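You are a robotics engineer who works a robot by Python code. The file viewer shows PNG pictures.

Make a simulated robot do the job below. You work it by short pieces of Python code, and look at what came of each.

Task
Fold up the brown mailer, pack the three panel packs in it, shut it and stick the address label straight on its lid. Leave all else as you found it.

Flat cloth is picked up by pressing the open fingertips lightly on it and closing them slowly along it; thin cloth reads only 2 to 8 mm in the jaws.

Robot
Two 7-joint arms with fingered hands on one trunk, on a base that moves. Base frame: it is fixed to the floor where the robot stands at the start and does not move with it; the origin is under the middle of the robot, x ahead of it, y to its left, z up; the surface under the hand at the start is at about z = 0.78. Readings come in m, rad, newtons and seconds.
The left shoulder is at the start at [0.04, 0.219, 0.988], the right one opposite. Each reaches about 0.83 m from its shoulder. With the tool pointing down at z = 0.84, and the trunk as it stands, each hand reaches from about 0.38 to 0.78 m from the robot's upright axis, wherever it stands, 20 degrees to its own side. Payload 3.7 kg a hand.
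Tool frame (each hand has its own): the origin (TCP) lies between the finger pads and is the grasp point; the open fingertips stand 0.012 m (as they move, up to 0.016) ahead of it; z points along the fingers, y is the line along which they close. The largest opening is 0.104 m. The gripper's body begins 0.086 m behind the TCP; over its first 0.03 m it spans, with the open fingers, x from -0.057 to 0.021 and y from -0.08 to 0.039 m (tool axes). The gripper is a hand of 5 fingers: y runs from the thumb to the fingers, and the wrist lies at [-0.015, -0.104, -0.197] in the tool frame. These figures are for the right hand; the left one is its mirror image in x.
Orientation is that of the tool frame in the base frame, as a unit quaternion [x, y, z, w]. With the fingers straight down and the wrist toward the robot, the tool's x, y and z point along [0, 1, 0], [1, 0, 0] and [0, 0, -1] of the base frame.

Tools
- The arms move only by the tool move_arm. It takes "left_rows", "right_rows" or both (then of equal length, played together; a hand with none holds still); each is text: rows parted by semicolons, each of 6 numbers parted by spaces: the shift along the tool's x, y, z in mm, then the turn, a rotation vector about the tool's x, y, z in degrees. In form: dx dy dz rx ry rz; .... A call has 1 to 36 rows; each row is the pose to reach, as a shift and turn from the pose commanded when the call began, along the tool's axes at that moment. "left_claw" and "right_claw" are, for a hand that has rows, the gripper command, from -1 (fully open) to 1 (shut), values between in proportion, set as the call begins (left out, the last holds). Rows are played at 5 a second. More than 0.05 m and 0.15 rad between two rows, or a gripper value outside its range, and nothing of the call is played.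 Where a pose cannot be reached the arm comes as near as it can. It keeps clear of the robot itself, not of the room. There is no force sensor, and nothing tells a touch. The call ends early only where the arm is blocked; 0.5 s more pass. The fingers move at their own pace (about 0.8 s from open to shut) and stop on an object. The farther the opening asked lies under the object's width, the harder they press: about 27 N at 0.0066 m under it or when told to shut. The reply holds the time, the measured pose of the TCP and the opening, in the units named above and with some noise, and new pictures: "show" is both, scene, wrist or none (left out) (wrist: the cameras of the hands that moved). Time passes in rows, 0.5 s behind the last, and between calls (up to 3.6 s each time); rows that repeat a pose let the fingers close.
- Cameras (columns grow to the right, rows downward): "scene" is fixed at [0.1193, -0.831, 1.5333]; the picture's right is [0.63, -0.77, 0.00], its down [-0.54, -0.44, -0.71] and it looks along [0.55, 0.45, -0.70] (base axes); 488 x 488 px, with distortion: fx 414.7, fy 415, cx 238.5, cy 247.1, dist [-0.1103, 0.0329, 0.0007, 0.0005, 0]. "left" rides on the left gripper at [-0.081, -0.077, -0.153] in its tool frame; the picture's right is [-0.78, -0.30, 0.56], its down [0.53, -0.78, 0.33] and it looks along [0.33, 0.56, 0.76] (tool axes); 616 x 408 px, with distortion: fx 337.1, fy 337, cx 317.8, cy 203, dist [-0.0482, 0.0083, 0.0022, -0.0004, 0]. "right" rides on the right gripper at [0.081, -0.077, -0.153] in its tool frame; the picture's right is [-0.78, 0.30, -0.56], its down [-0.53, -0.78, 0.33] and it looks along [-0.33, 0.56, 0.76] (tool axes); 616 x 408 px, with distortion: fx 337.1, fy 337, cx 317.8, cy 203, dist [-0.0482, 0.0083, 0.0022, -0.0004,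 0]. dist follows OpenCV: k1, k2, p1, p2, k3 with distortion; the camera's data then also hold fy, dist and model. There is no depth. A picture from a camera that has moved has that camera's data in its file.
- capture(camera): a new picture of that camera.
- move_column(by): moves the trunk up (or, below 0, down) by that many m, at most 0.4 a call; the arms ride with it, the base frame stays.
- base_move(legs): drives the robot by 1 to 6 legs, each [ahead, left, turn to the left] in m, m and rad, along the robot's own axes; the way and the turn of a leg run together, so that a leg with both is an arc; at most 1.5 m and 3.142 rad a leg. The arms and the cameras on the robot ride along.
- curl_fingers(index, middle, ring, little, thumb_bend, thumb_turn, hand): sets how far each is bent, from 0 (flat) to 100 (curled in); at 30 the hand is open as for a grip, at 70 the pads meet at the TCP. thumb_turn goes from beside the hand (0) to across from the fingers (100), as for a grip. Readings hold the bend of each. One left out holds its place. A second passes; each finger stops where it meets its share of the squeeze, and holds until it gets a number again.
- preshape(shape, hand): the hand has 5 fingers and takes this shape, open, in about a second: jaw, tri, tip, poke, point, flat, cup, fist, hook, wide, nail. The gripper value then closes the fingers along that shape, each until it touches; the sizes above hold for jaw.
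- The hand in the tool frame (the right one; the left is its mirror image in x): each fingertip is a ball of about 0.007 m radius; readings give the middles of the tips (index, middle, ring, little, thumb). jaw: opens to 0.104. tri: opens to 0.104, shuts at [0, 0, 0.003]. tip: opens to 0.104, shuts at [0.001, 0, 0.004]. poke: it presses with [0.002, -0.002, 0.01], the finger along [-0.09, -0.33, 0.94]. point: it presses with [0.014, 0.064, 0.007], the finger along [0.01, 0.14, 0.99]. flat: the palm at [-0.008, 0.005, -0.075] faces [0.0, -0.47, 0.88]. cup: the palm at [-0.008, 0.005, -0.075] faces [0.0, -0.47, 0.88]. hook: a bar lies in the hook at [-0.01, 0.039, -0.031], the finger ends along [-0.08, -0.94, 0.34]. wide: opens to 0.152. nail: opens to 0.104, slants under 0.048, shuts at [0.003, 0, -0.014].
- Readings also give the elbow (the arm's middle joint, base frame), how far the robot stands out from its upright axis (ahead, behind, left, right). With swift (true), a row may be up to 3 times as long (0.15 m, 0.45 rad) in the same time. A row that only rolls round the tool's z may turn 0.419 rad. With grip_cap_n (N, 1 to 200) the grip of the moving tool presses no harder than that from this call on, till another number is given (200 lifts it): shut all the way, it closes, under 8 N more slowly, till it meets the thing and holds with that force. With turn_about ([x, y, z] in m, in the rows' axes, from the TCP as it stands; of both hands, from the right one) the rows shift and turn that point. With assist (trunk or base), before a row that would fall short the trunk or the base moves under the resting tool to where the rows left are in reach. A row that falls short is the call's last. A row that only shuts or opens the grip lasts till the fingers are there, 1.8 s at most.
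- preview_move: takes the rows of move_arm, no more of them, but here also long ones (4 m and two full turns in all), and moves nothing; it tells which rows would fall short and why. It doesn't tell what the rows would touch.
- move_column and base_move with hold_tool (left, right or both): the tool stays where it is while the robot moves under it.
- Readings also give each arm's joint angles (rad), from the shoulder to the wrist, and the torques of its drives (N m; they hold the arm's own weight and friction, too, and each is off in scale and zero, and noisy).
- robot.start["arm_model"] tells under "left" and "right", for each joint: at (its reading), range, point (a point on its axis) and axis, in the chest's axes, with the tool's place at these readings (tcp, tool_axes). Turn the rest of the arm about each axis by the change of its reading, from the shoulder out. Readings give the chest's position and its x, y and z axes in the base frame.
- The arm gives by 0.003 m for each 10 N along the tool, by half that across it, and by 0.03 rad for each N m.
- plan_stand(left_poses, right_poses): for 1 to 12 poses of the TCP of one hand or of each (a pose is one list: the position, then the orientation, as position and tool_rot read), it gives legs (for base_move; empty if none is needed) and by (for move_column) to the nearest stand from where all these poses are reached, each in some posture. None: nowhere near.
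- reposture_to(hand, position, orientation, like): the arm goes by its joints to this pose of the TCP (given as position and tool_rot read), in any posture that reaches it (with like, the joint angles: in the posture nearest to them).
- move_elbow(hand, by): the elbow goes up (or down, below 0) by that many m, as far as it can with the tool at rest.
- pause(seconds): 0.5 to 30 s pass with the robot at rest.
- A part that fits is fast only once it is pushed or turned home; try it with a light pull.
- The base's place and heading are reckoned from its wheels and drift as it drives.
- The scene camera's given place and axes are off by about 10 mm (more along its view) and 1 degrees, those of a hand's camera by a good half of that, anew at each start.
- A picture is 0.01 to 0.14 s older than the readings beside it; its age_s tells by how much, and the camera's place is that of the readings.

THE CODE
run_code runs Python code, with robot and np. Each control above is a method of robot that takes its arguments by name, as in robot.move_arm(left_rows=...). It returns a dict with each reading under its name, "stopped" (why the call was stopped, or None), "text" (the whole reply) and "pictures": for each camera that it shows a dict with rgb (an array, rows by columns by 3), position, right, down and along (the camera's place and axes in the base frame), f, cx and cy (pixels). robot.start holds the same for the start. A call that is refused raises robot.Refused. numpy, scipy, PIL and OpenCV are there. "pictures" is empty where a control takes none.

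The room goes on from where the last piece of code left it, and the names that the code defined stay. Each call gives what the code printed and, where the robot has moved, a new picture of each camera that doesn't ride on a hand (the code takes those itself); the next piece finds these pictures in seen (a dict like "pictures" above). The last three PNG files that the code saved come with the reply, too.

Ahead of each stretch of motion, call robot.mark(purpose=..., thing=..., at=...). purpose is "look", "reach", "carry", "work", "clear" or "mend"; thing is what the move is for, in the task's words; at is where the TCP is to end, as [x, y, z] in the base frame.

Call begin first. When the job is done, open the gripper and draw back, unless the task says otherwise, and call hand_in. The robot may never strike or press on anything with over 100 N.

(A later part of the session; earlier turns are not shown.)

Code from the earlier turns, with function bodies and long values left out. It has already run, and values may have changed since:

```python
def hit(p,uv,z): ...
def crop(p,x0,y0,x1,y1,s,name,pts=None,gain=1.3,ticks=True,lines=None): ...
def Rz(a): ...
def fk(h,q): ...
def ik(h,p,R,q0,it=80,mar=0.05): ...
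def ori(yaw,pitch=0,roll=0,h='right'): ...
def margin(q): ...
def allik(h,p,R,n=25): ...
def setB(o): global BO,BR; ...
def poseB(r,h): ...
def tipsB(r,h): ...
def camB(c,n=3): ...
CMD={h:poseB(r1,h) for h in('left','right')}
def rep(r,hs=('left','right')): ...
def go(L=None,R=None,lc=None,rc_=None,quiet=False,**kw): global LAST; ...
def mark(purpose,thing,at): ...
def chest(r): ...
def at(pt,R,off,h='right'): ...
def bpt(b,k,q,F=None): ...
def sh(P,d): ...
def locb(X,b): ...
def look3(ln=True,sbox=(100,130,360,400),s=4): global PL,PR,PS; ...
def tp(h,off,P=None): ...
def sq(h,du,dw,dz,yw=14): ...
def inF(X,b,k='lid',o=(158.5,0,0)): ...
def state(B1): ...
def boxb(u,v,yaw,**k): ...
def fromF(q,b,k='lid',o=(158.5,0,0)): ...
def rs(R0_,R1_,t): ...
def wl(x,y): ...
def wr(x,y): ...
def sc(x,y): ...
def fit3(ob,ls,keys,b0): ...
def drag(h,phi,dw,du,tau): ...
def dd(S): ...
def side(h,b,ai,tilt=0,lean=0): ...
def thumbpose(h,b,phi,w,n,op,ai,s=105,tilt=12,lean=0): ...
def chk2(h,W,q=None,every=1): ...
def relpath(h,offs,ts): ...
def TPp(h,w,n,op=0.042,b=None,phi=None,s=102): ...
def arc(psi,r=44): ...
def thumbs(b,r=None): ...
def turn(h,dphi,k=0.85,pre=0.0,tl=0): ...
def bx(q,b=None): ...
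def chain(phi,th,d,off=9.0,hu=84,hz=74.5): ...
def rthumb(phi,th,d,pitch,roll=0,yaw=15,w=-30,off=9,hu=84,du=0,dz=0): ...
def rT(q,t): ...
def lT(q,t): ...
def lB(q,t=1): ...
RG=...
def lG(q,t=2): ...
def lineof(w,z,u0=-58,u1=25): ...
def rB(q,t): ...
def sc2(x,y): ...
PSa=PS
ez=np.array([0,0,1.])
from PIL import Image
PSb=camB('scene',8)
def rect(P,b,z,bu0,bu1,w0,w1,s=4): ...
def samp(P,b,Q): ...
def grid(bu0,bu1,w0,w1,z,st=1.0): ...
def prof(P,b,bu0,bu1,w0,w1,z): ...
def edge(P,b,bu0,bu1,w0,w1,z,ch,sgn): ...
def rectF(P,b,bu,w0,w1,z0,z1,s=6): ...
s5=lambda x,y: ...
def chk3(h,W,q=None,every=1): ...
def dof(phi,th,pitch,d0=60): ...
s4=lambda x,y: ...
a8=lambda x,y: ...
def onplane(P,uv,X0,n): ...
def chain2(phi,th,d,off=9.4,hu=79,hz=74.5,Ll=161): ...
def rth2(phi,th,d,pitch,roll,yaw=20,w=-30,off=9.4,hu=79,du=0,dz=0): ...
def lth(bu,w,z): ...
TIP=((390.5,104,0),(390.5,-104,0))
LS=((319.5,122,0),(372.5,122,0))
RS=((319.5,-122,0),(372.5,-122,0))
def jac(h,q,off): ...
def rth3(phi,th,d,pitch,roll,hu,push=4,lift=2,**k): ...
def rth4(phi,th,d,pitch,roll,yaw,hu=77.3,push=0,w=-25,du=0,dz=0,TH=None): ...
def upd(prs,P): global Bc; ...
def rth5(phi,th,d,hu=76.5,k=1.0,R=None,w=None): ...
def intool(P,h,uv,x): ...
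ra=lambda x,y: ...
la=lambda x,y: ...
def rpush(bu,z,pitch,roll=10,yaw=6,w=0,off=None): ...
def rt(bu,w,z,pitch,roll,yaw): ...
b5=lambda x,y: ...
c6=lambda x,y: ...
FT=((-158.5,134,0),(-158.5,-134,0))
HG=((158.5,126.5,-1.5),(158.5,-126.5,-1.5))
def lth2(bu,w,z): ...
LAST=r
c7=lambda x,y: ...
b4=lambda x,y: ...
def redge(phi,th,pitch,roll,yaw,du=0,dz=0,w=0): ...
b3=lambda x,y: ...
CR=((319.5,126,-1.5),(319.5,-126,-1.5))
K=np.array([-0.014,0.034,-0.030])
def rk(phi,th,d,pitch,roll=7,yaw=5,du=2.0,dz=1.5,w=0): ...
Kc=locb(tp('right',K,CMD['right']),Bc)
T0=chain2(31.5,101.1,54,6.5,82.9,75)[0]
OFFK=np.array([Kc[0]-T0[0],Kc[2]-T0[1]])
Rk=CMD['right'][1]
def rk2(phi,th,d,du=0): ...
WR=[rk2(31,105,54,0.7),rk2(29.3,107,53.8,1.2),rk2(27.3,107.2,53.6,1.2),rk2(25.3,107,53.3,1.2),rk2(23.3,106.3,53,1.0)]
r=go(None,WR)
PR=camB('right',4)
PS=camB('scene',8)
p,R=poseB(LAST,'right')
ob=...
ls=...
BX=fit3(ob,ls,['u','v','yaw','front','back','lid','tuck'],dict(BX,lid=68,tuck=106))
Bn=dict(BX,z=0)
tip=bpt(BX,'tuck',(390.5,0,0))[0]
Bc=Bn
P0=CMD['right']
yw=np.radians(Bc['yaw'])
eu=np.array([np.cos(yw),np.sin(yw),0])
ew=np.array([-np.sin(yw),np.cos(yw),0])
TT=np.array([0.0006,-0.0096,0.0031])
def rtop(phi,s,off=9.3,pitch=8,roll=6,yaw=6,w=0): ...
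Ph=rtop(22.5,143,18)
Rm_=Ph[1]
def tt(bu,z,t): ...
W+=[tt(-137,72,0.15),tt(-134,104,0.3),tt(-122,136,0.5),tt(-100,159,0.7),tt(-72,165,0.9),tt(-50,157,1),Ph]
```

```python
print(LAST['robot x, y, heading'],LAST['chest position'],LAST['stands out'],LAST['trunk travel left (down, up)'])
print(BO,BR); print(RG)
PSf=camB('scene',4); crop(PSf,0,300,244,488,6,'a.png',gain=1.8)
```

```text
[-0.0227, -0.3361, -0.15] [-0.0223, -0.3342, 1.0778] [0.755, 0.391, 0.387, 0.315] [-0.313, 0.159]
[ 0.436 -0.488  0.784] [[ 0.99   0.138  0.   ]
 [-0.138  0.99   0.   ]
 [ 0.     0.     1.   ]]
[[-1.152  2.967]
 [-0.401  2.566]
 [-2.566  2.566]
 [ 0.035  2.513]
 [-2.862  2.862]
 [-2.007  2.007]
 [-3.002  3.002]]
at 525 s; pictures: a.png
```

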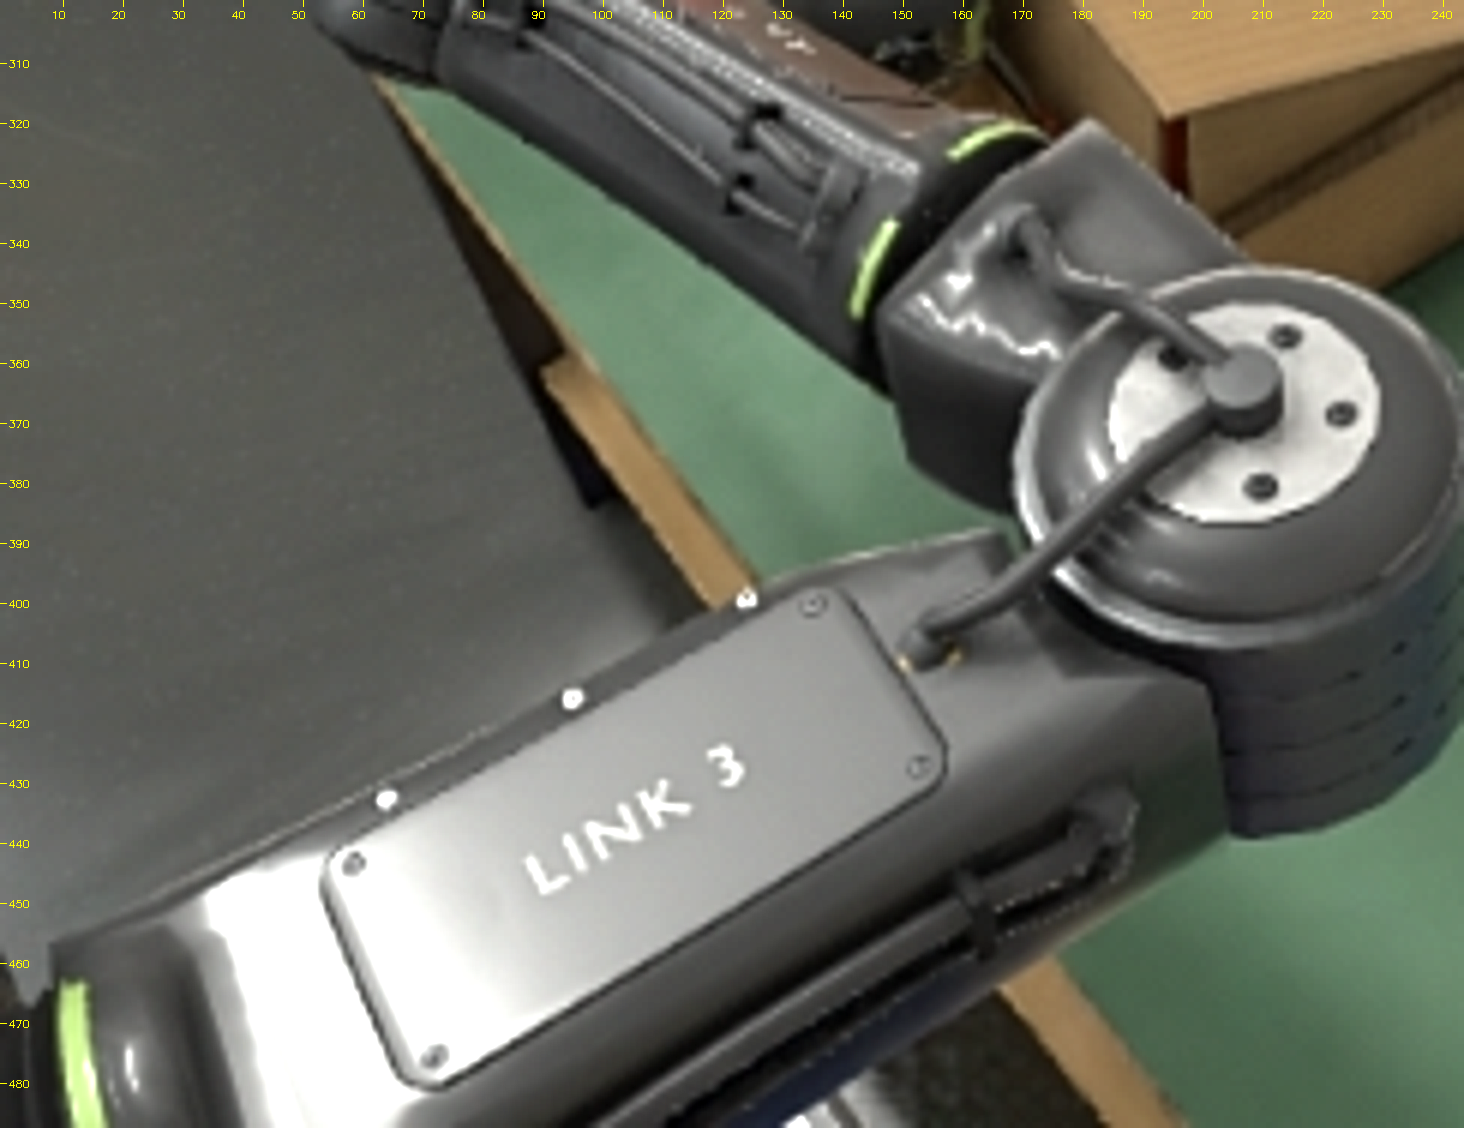

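```python
mark('reach','mailer lid (to press it shut)',W[-1][0]*1000)
r=go(None,W)
BX=dict(BX,lid=180-BX['back']-23,tuck=103)
look3(True,(90,180,300,380),4)
```

```text
right p [ 32.8 137.3 149.7] err [ 2.   0.5 -0.9] [-0.2 -0.2  0.1] open 0.0 q [ 1.68  0.24 -1.56  1.8   0.89 -1.48  1.6 ] elb [-128. -192.  322.]
   tips [[36.4, 144.2, 146.4], [36.7, 126.5, 144.7], [37.3, 109.3, 146.6], [12.4, 100.9, 189.3], [23.7, 138.2, 145.4]] tq [14.8  0.6  6.1 -0.5 -1.   0.1  0.1]
at 527 s; pictures: scene, l.png, s.png
```

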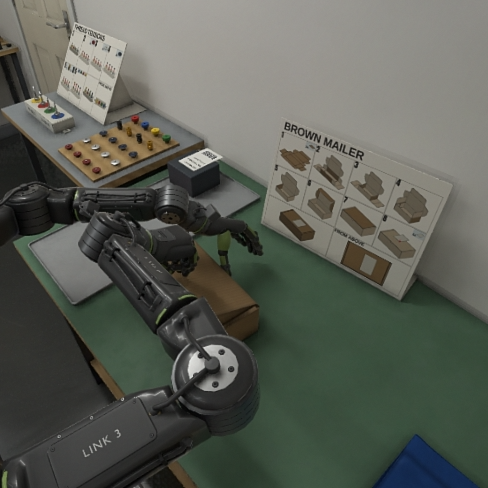

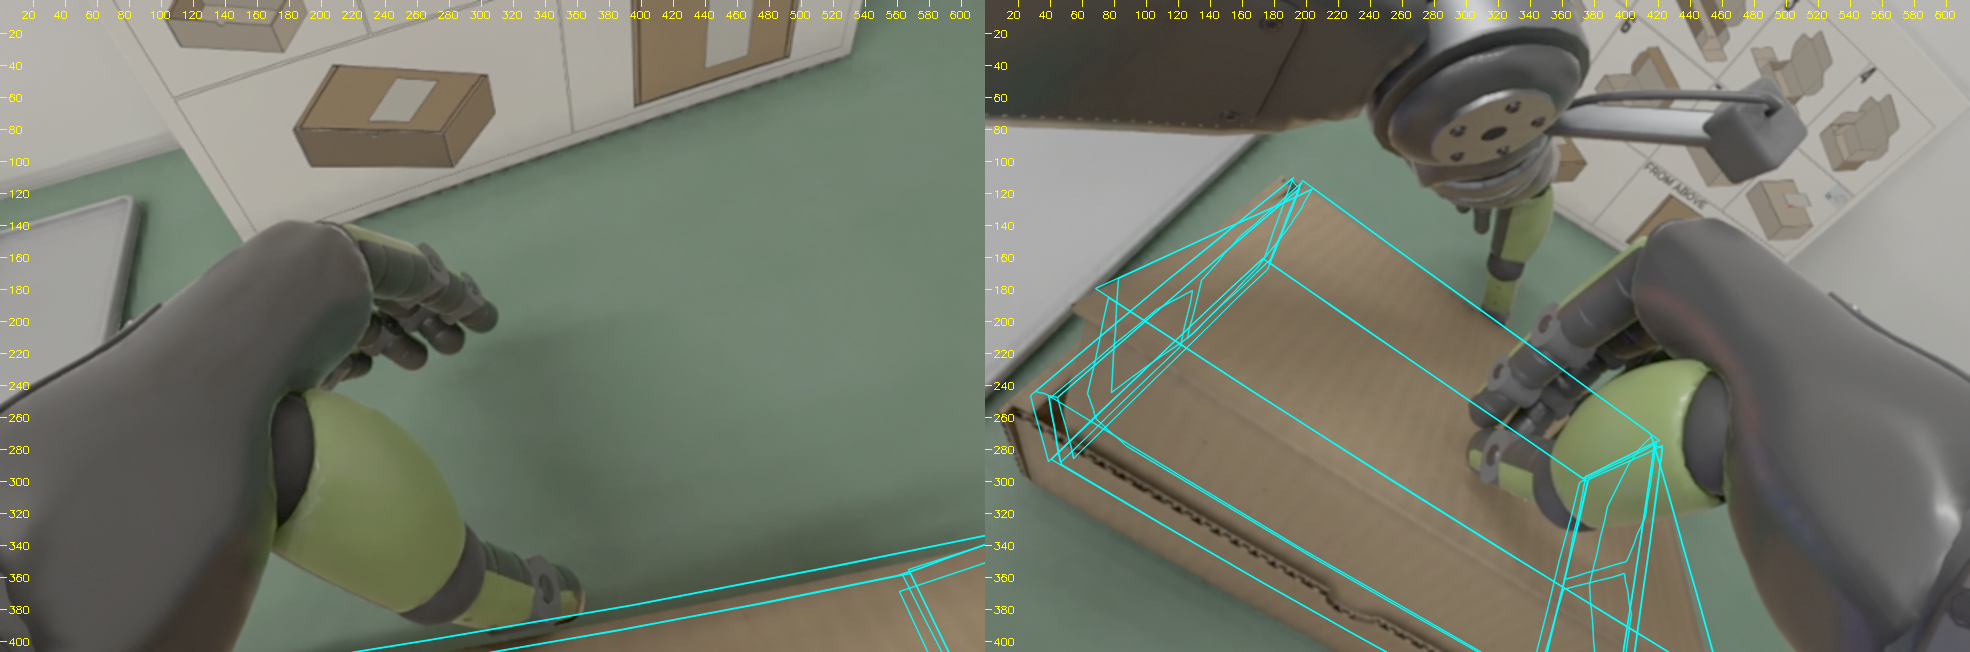

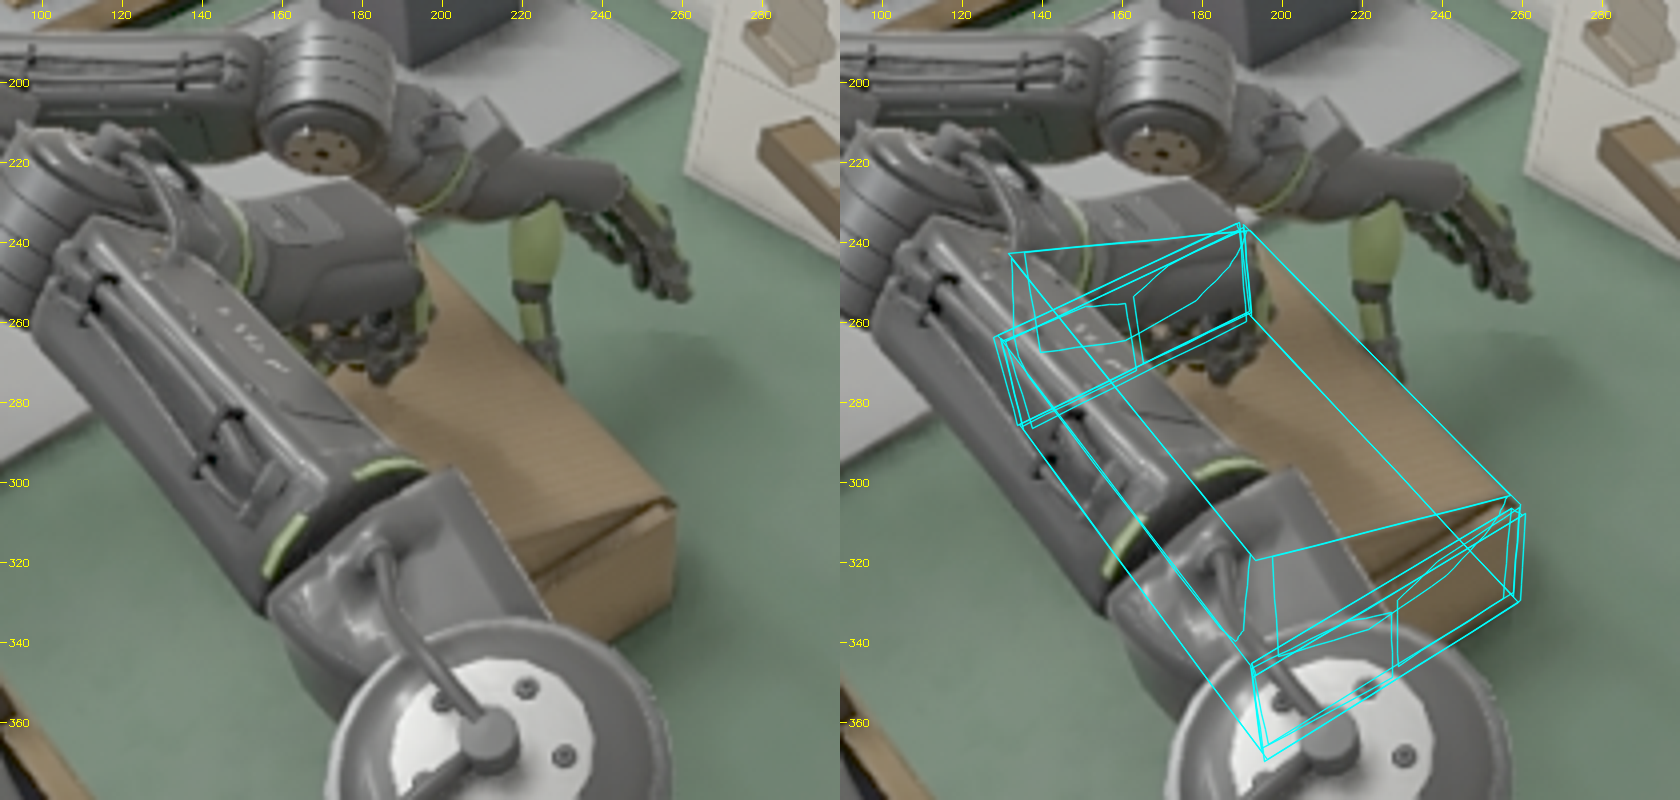

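```python
def rtop2(phi,s,off=9.3,pitch=8):
    f=np.radians(phi); q=np.array([77.5,75])+s*np.array([-np.cos(f),np.sin(f)])+off*np.array([np.sin(f),np.cos(f)])
    return at(bx((q[0],0,q[1])),ori(Bc['yaw']+6,pitch,6,'right'),TT,'right')
WR=[rtop2(22,138),rtop2(18.5,137.6),rtop2(14.5,137.1),rtop2(10.5,136.6),rtop2(6.5,136),rtop2(3,135.6),rtop2(0,135.2),rtop2(-2.2,135)]
for P in WR: print(locb(tp('right',TT,P),Bc).round(1))
PL0=CMD['left']
WL=[sh(PL0,d) for d in (eu*8+ez*10,eu*13+ez*30+ew*4,eu*16+ez*55+ew*16,eu*16+ez*80+ew*36,eu*14+ez*100+ew*62,eu*10+ez*114+ew*90,eu*5+ez*122+ew*116,ez*125+ew*134)]
chk2('left',WL,every=4)
mark('work','mailer lid (press it shut)',WR[-1][0]*1000)
r=go(WL,WR)
BX=dict(boxb(Bc['u']-7,Bc['v']+0.5,Bc['yaw']),z=-3,back=88,lid=92,tuck=90,front=89)
look3(False,(90,180,300,380),4)
print([locb(t,Bc).round(1) for t in tipsB(LAST,'right')])
```

```text
[-47.    0.  135.3]
[-50.    0.  127.5]
[-52.9   0.  118.3]
[-55.1   0.  109. ]
[-56.6   0.   99.6]
[-57.4   0.   91.4]
[-57.7   0.   84.3]
[-57.8   0.   79.1]
  [228. 151. 137.] [ 1.49  0.37 -1.33  1.    1.28 -0.92  0.87] e 0.0001 m 0.77 elb [-131.  404.  268.]
  [233. 250. 182.] [ 1.54  0.51 -1.25  0.95  1.44 -1.02  0.62] e 0.0000 m 0.92 elb [-147.  447.  286.]
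 max step 0.07
left p [231.4 249.9 182.7] err [-1.2 -0.1  0.5] [-0.1  0.1 -0. ] open 0.0856 q [ 1.51  0.52 -1.21  0.96  1.41 -1.03  0.62] elb [-152.  447.  289.]
   tips [[281.1, 244.4, 182.1], [279.2, 260.6, 174.3], [280.4, 276.8, 169.6], [279.2, 297.1, 176.2], [180.5, 246.3, 180.5]] tq [18.1  0.3  3.4  1.6  0.1  0.6 -0.1]
right p [ 17.7 138.5  84.9] err [1.5 0.2 1.5] [-0.2 -0.4  0.2] open 0.0 q [ 1.55  0.24 -1.65  1.85  0.73 -1.46  1.71] elb [-124. -191.  285.]
   tips [[21.3, 145.5, 81.6], [21.7, 127.7, 80.0], [22.3, 110.6, 81.8], [-2.7, 102.1, 124.4], [9.2, 138.8, 80.7]] tq [12.   0.1  4.  -0.6 -0.3 -0.  -0.1]
[array([-44.3,   7.7,  81.6]), array([-42. ,  -9.9,  80. ]), array([-39.6, -26.9,  81.8]), array([-63.6, -38.1, 124.4]), array([-55.6,  -0.2,  80.7])]
at 529 s; pictures: scene, l.png, s.png
```

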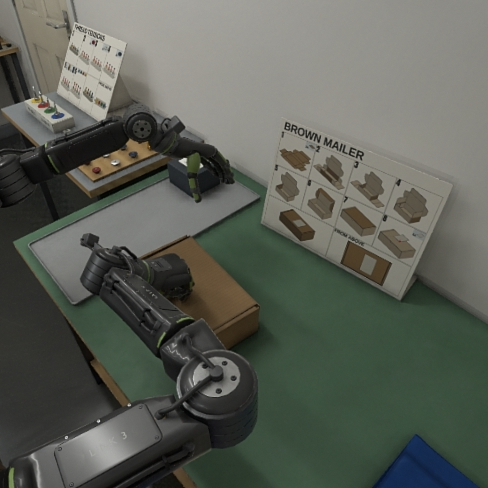

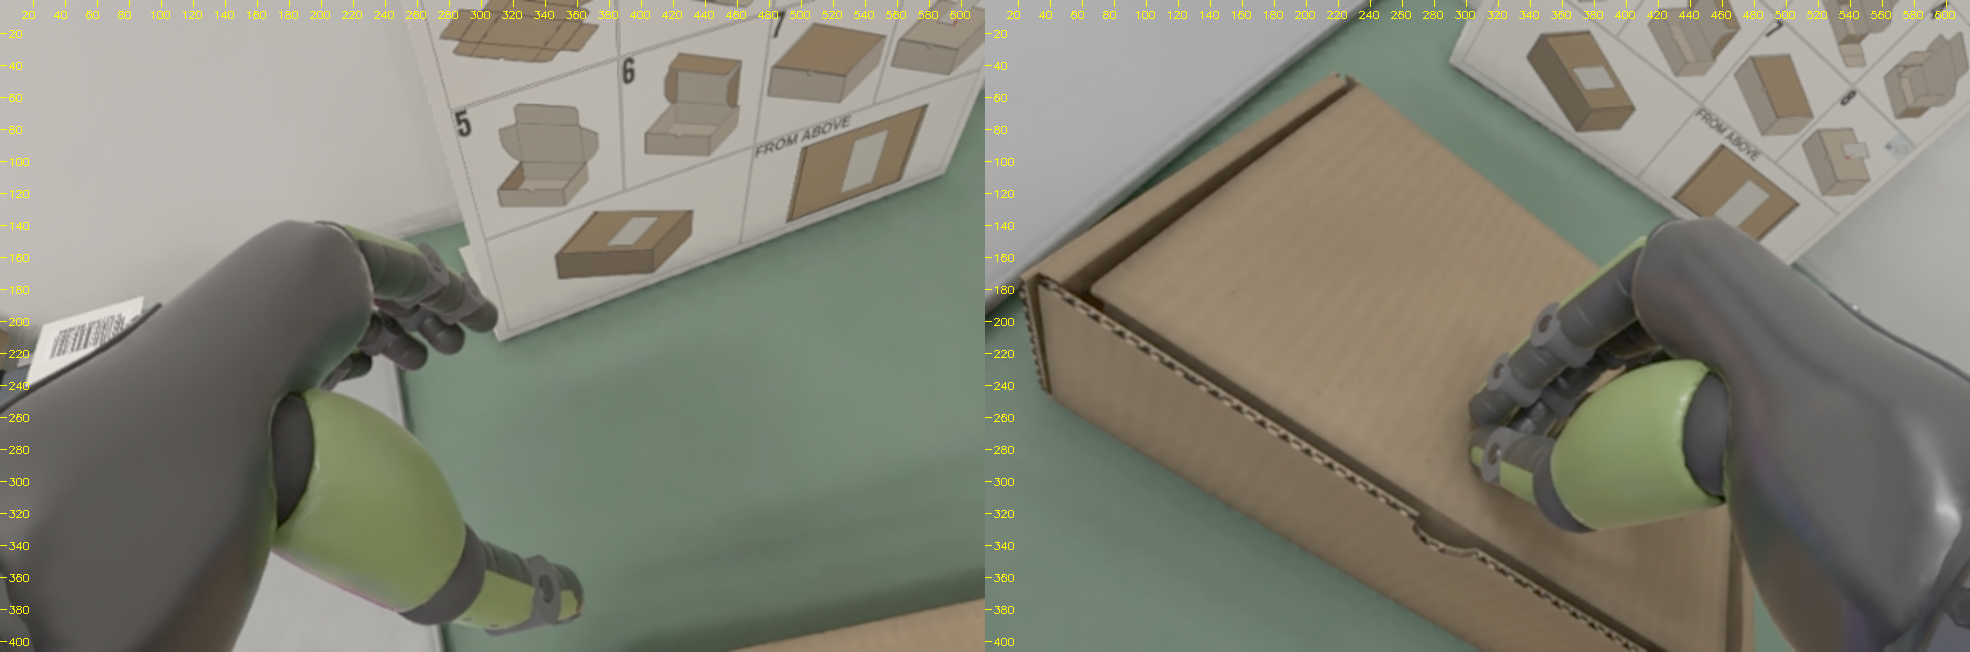

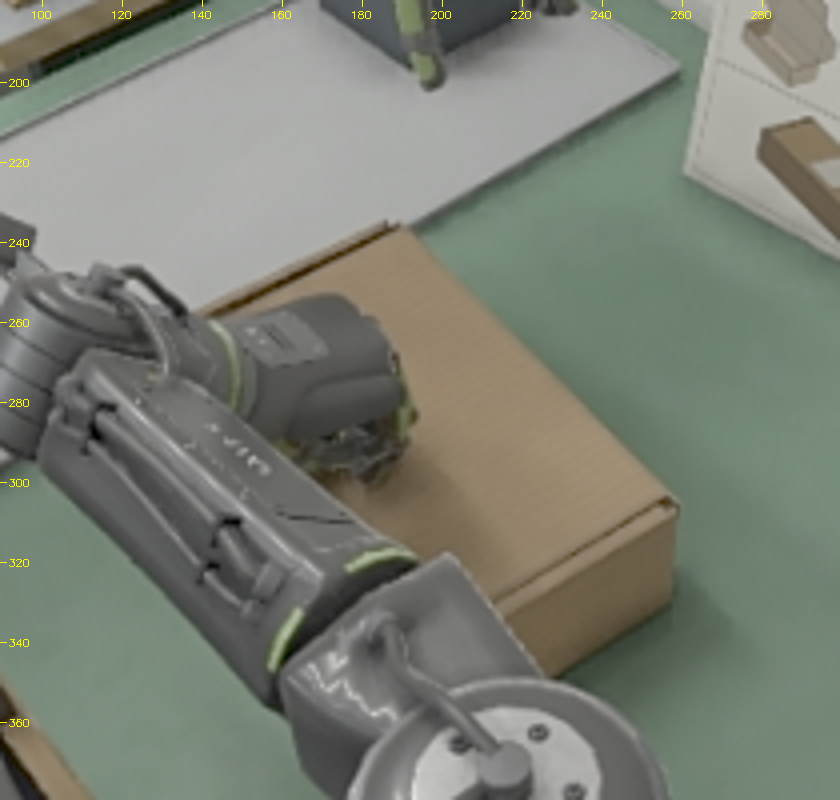

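```python
PS=camB('scene',8); PL=camB('left',4); PR=camB('right',2)
crop(PS,155,135,235,205,14,'a.png',gain=1.1)
crop(PL,0,160,130,260,9,'b.png',gain=1.1)
c,Rch=chest(LAST); print(c*1000,np.degrees(np.arctan2(Rch[1,0],Rch[0,0])))
def Rlab(t,yaw=0,lean=0):
    t=np.radians(t); z=np.array([np.cos(t),0,-np.sin(t)]); y=np.array([0,-1.,0])
    return Rz(np.radians(yaw))@np.c_[np.cross(y,z),y,z]
def bestb(h,p,R,u,v,psi,zc,n=6):
    Rc=Rz(np.radians(psi)); ch=np.array([u,v,zc])/1000
    o=[q for q in allik(h,Rc.T@(np.array(p)/1000-ch),Rc.T@R,n) if q[5]<0 and q[1]<1.9]
    if not o: return None
    q=max(o,key=lambda q:margin(q).min()); return np.round(q,2),round(margin(q).min(),2),((Rc@fk(h,q)[2][3]+ch)*1000).round(0)
import time; t0=time.time()
for psi,v in ((-45,330),(-60,380),(-75,430),(-90,480)):
  for tilt in (45,60):
    print(psi,v,tilt,bestb('left',(447,515,75),Rlab(tilt),-475,v,psi,290),bestb('left',(107,128,86),Rlab(tilt,-6),-475,v,psi,290))
print(time.time()-t0)
```

```text
[-475.284   89.644  295.846] -0.4518912109912809
-45 330 45 None (array([ 0.59,  0.76, -0.46,  2.03,  0.53, -1.24, -0.47]), np.float64(0.48), array([-38., 506., 104.]))
-45 330 60 None (array([ 1.12,  1.04, -1.07,  1.89,  0.99, -1.02, -0.21]), np.float64(0.63), array([ 11., 530., 221.]))
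-60 380 45 (array([ 0.58,  1.27,  0.43,  0.34,  1.39, -1.14, -2.21]), np.float64(0.31), array([ 31., 556., 228.])) (array([ 1.58,  1.34, -1.77,  2.12,  0.53, -0.94,  0.28]), np.float64(0.4), array([ 45., 529., 286.]))
-60 380 60 None (array([ 0.57,  1.15, -0.43,  1.98,  0.9 , -1.17, -0.21]), np.float64(0.53), array([ 28., 523., 184.]))
-75 430 45 (array([ 0.07,  1.2 ,  1.71,  0.55,  0.69, -1.34, -2.22]), np.float64(0.52), array([ 42., 524., 194.])) (array([ 1.65,  1.62, -1.85,  2.17,  0.51, -0.97,  0.31]), np.float64(0.34), array([ 57., 527., 285.]))
-75 430 60 None (array([ 0.14,  0.79,  0.39,  2.04,  0.7 , -1.53, -0.52]), np.float64(0.47), array([-16., 462.,  77.]))
-90 480 45 None (array([ 0.23,  0.3 ,  0.85,  2.18,  0.21, -1.6 , -1.14]), np.float64(0.33), array([-145.,  361.,    2.]))
-90 480 60 None (array([-0.24,  0.84,  0.8 ,  2.05,  0.75, -1.47, -0.47]), np.float64(0.46), array([ -8., 474.,  91.]))
6.419905424118042
at 529 s; pictures: a.png, b.png
```

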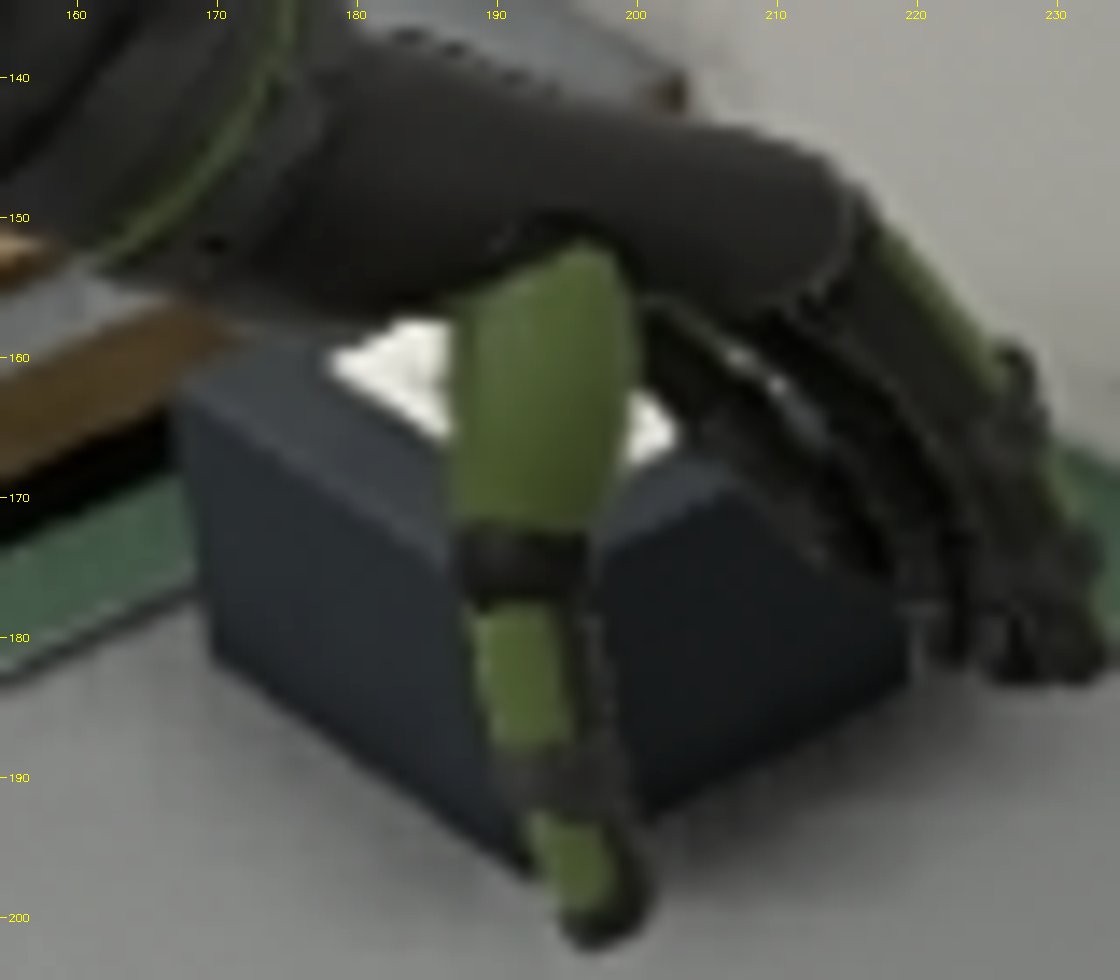

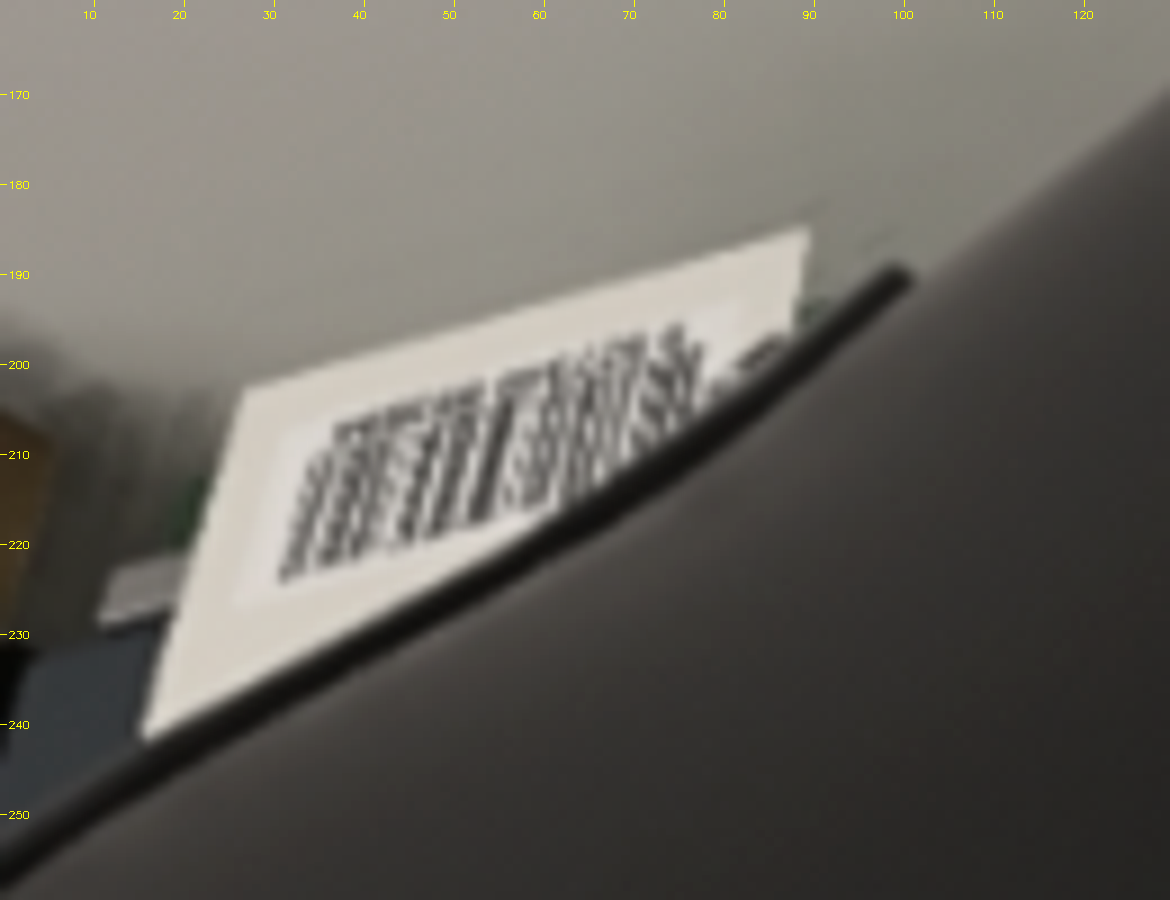

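```python
l9=lambda x,y:np.array([x/9,160+y/9])
for nm,uv in {'FL':(243,388),'FR':(811,226),'left edge':(142,738),'lip L far':(113,570),'lip L near':(96,625),'lip/label far':(188,549),'lip/label near':(170,609),'block L far':(35,650),'right edge':(792,335)}.items():
    print(nm,(hit(PL,[l9(*uv)],0.075)[0]*1000).round(1))
crop(PSb,160,135,235,205,14,'a.png',gain=1.1)
s14=lambda x,y:np.array([160+x/14,135+y/14])
```

```text
FL [452.3 553.7  75. ]
FR [452.5 477.2  75. ]
left edge [400.2 554.   75. ]
lip L far [427.8 564.9  75. ]
lip L near [419.7 564.9  75. ]
lip/label far [427.8 555.   75. ]
lip/label near [418.9 555.1  75. ]
block L far [418.5 572.5  75. ]
right edge [434.8 477.3  75. ]
at 529 s; pictures: a.png
```

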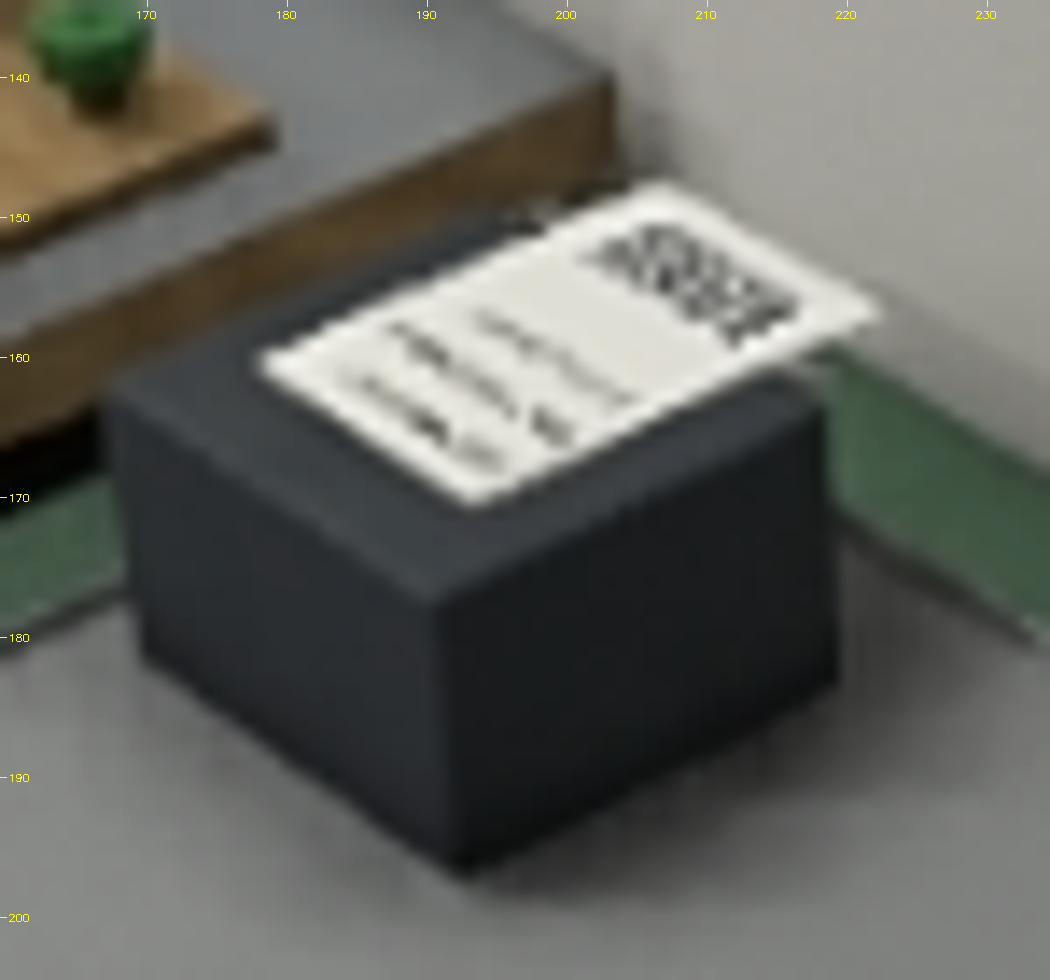

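```python
print(robot.start['stands out'], robot.start['robot x, y, heading'])
P0s=camB.__globals__.get('PS0',None)
st=robot.start['pictures']['scene']['rgb']
im=np.hstack([st,PSa['rgb'].astype(np.uint8)])
im=(255*(im/255.)**0.6).astype(np.uint8)
Image.fromarray(im).resize((1952,976),Image.LANCZOS).save('a.png')
for nm,uv,z in (('rail corner',(92,362),-3.5),('leg foot',(98,385),-784),('table front edge',(65,317),-3.5),('table FL corner',(14,243),-3.5)):
    print(nm,(hit(PSa,[np.array(uv,float)],z/1000)[0]*1000).round(0))
for z in (-784,-600,-500,-450,-400):
    print(z,[(hit(PSa,[np.array(uv,float)],z/1000)[0]*1000).round(0)[:2].tolist() for uv in ((15,477),(50,458),(90,455),(120,465),(143,485))])
```

```text
[0.666, 0.428, 0.28, 0.565] [0.0022, 0.0005, 0.004]
rail corner [-181.  161.   -3.]
leg foot [-134.  609. -784.]
table front edge [-171.  307.   -3.]
table FL corner [-166.  640.   -3.]
-784 [[-541.0, 489.0], [-414.0, 468.0], [-297.0, 382.0], [-233.0, 280.0], [-209.0, 171.0]]
-600 [[-506.0, 385.0], [-395.0, 367.0], [-292.0, 291.0], [-236.0, 201.0], [-215.0, 105.0]]
-500 [[-488.0, 328.0], [-385.0, 311.0], [-290.0, 241.0], [-238.0, 159.0], [-218.0, 69.0]]
-450 [[-479.0, 300.0], [-380.0, 284.0], [-289.0, 217.0], [-239.0, 137.0], [-220.0, 51.0]]
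-400 [[-469.0, 272.0], [-375.0, 256.0], [-287.0, 192.0], [-239.0, 116.0], [-222.0, 33.0]]
at 529 s; pictures: a.png
```

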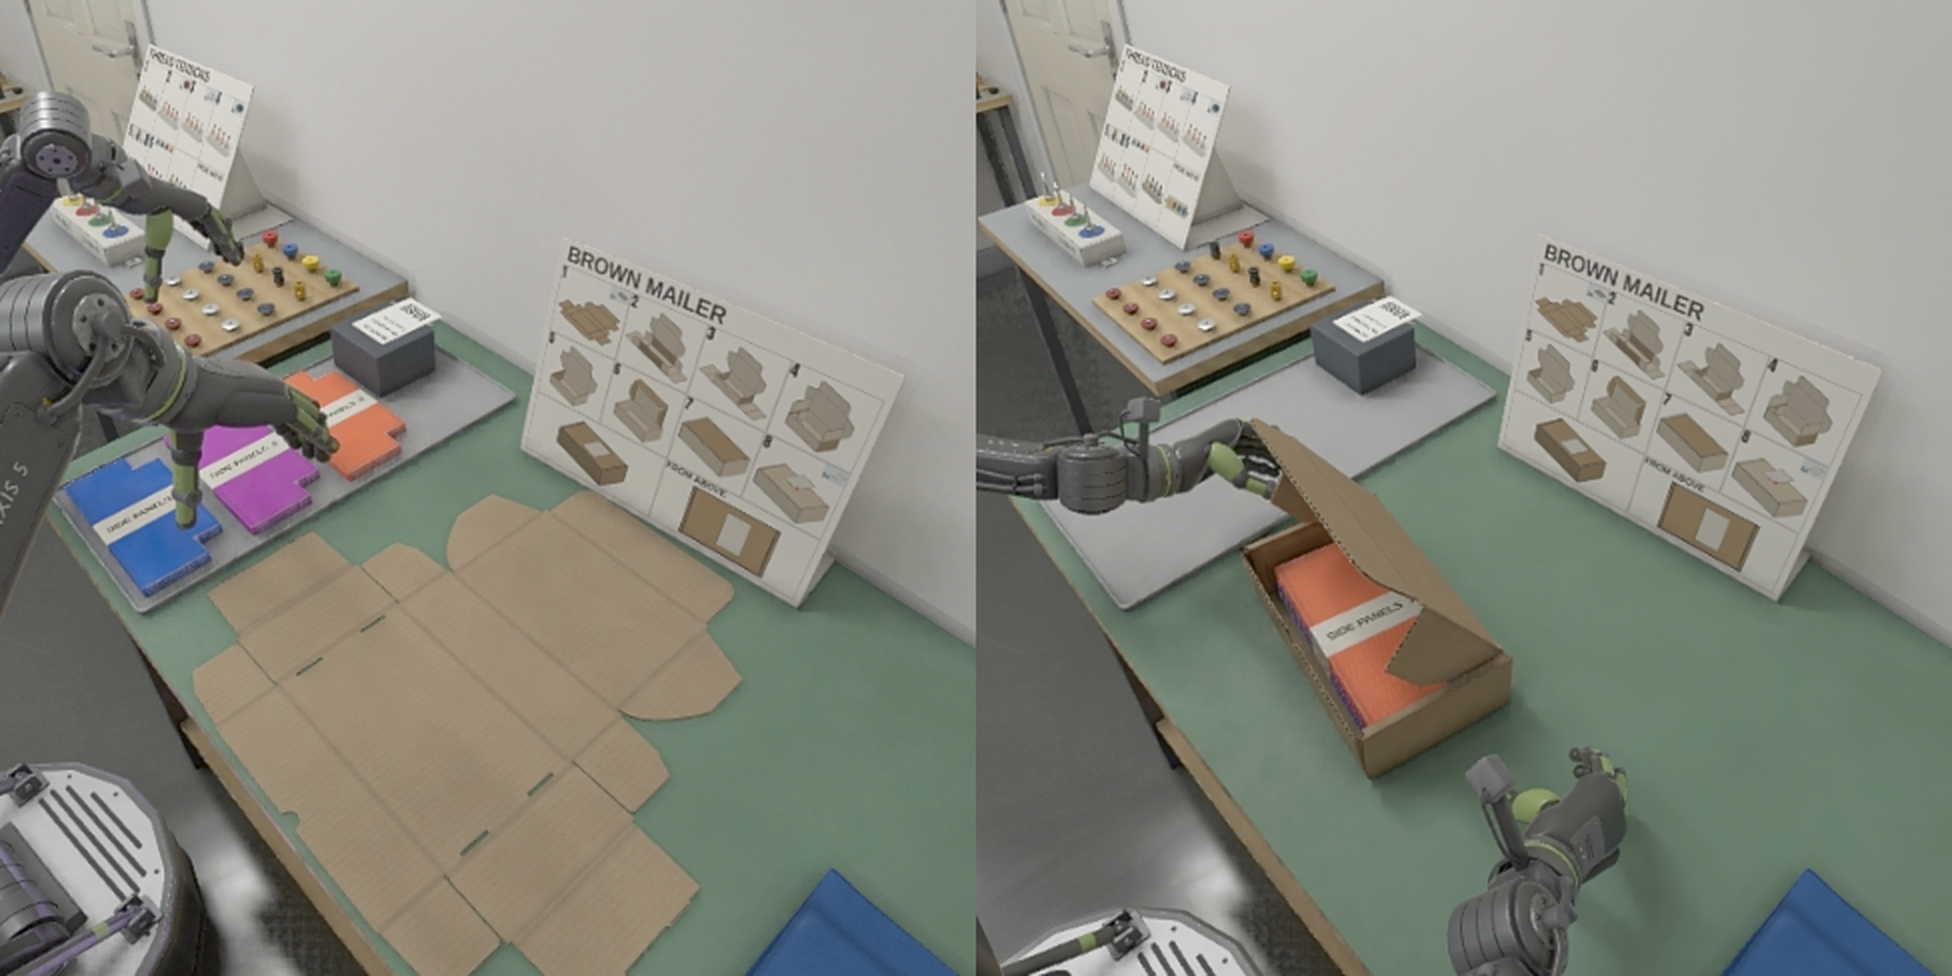

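```python
def Rlab(t,yaw=0,tw=0):
    t=np.radians(t); z=np.array([np.cos(t),0,-np.sin(t)]); y=np.array([0,-1.,0])
    return Rz(np.radians(yaw))@np.c_[np.cross(y,z),y,z]@Rz(np.radians(tw))
def ikb(h,p,R,q0,u,v,psi,zc=296):
    Rc=Rz(np.radians(psi)); ch=np.array([u,v,zc])/1000
    q,e=ik(h,Rc.T@(np.array(p)-ch),Rc.T@R,q0); return q,e,((Rc@fk(h,q)[2][3]+ch)*1000).round(0)
for psi,v in ((-55,480),(-62,480),(-62,540),(-70,480),(-70,540),(-80,540)):
    b=bestb('left',(107,128,88),Rlab(42,-6),-478,v,psi,296)
    a=bestb('left',(449,515,75),Rlab(45),-478,v,psi,296)
    print(psi,v,a,b)
```

```text
-55 480 (array([ 0.95,  1.2 , -0.59,  0.51,  1.86, -0.85, -1.97]), np.float64(0.47), array([ 28., 650., 236.])) (array([ 0.82,  0.68, -0.7 ,  1.75,  0.35, -1.2 , -0.3 ]), np.float64(0.76), array([ -7., 522., 132.]))
-62 480 (array([ 0.37,  1.28,  0.12,  0.62,  1.71, -0.9 , -1.93]), np.float64(0.59), array([ 28., 648., 221.])) (array([ 0.67,  0.82, -0.55,  1.86,  0.35, -1.23, -0.27]), np.float64(0.65), array([  5., 521., 131.]))
-62 540 (array([ 0.66,  1.02,  0.48,  0.67,  1.  , -1.06, -1.86]), np.float64(0.64), array([ 30., 640., 182.])) (array([ 0.98,  0.79, -0.93,  1.65,  0.39, -1.14, -0.11]), np.float64(0.86), array([ 19., 532., 176.]))
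-70 480 (array([ 1.93,  1.71, -2.16,  0.66,  2.57, -0.72, -2.14]), np.float64(0.29), array([ 32., 649., 275.])) (array([ 0.34,  0.71, -0.05,  1.98,  0.28, -1.34, -0.51]), np.float64(0.53), array([-30., 494.,  75.]))
-70 540 (array([-0.11,  1.26,  0.62,  0.75,  1.6 , -0.87, -1.8 ]), np.float64(0.71), array([ 33., 677., 209.])) (array([ 0.74,  0.94, -0.65,  1.78,  0.37, -1.19, -0.13]), np.float64(0.73), array([ 26., 528., 161.]))
-80 540 (array([-0.01,  1.1 ,  1.46,  0.74,  0.88, -1.22, -1.98]), np.float64(0.7), array([ 33., 590., 169.])) (array([ 0.32,  1.12, -0.24,  1.92,  0.39, -1.2 , -0.09]), np.float64(0.59), array([ 37., 527., 168.]))
at 529 s; pictures: none, as the robot has not moved
```

```python
P0=CMD['right']
W=[sh(P0,ez*6),sh(P0,ez*20-eu*2),sh(P0,ez*42-eu*8-ew*8)]
mark('clear','mailer lid',W[-1][0]*1000)
r=go(None,W)
PR=camB('right',4); PS=camB('scene',8)
crop(PR,0,40,520,408,3.5,'b.png',gain=1.3)
crop(PS,90,220,270,380,8,'a.png',gain=1.4)
```

```text
right p [  8.1 132.3 124.4] err [ 1.4  0.  -1. ] [-0.4 -0.4  0.2] open 0.0 q [ 1.61  0.26 -1.58  1.91  0.8  -1.53  1.69] elb [-128. -195.  307.]
   tips [[11.7, 139.2, 121.1], [12.1, 121.4, 119.5], [12.6, 104.3, 121.4], [-12.3, 95.9, 164.0], [-1.2, 132.7, 120.9]] tq [14.4 -0.4  6.2 -0.6 -0.9  0.2  0. ]
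at 530 s; pictures: scene, b.png, a.png
```

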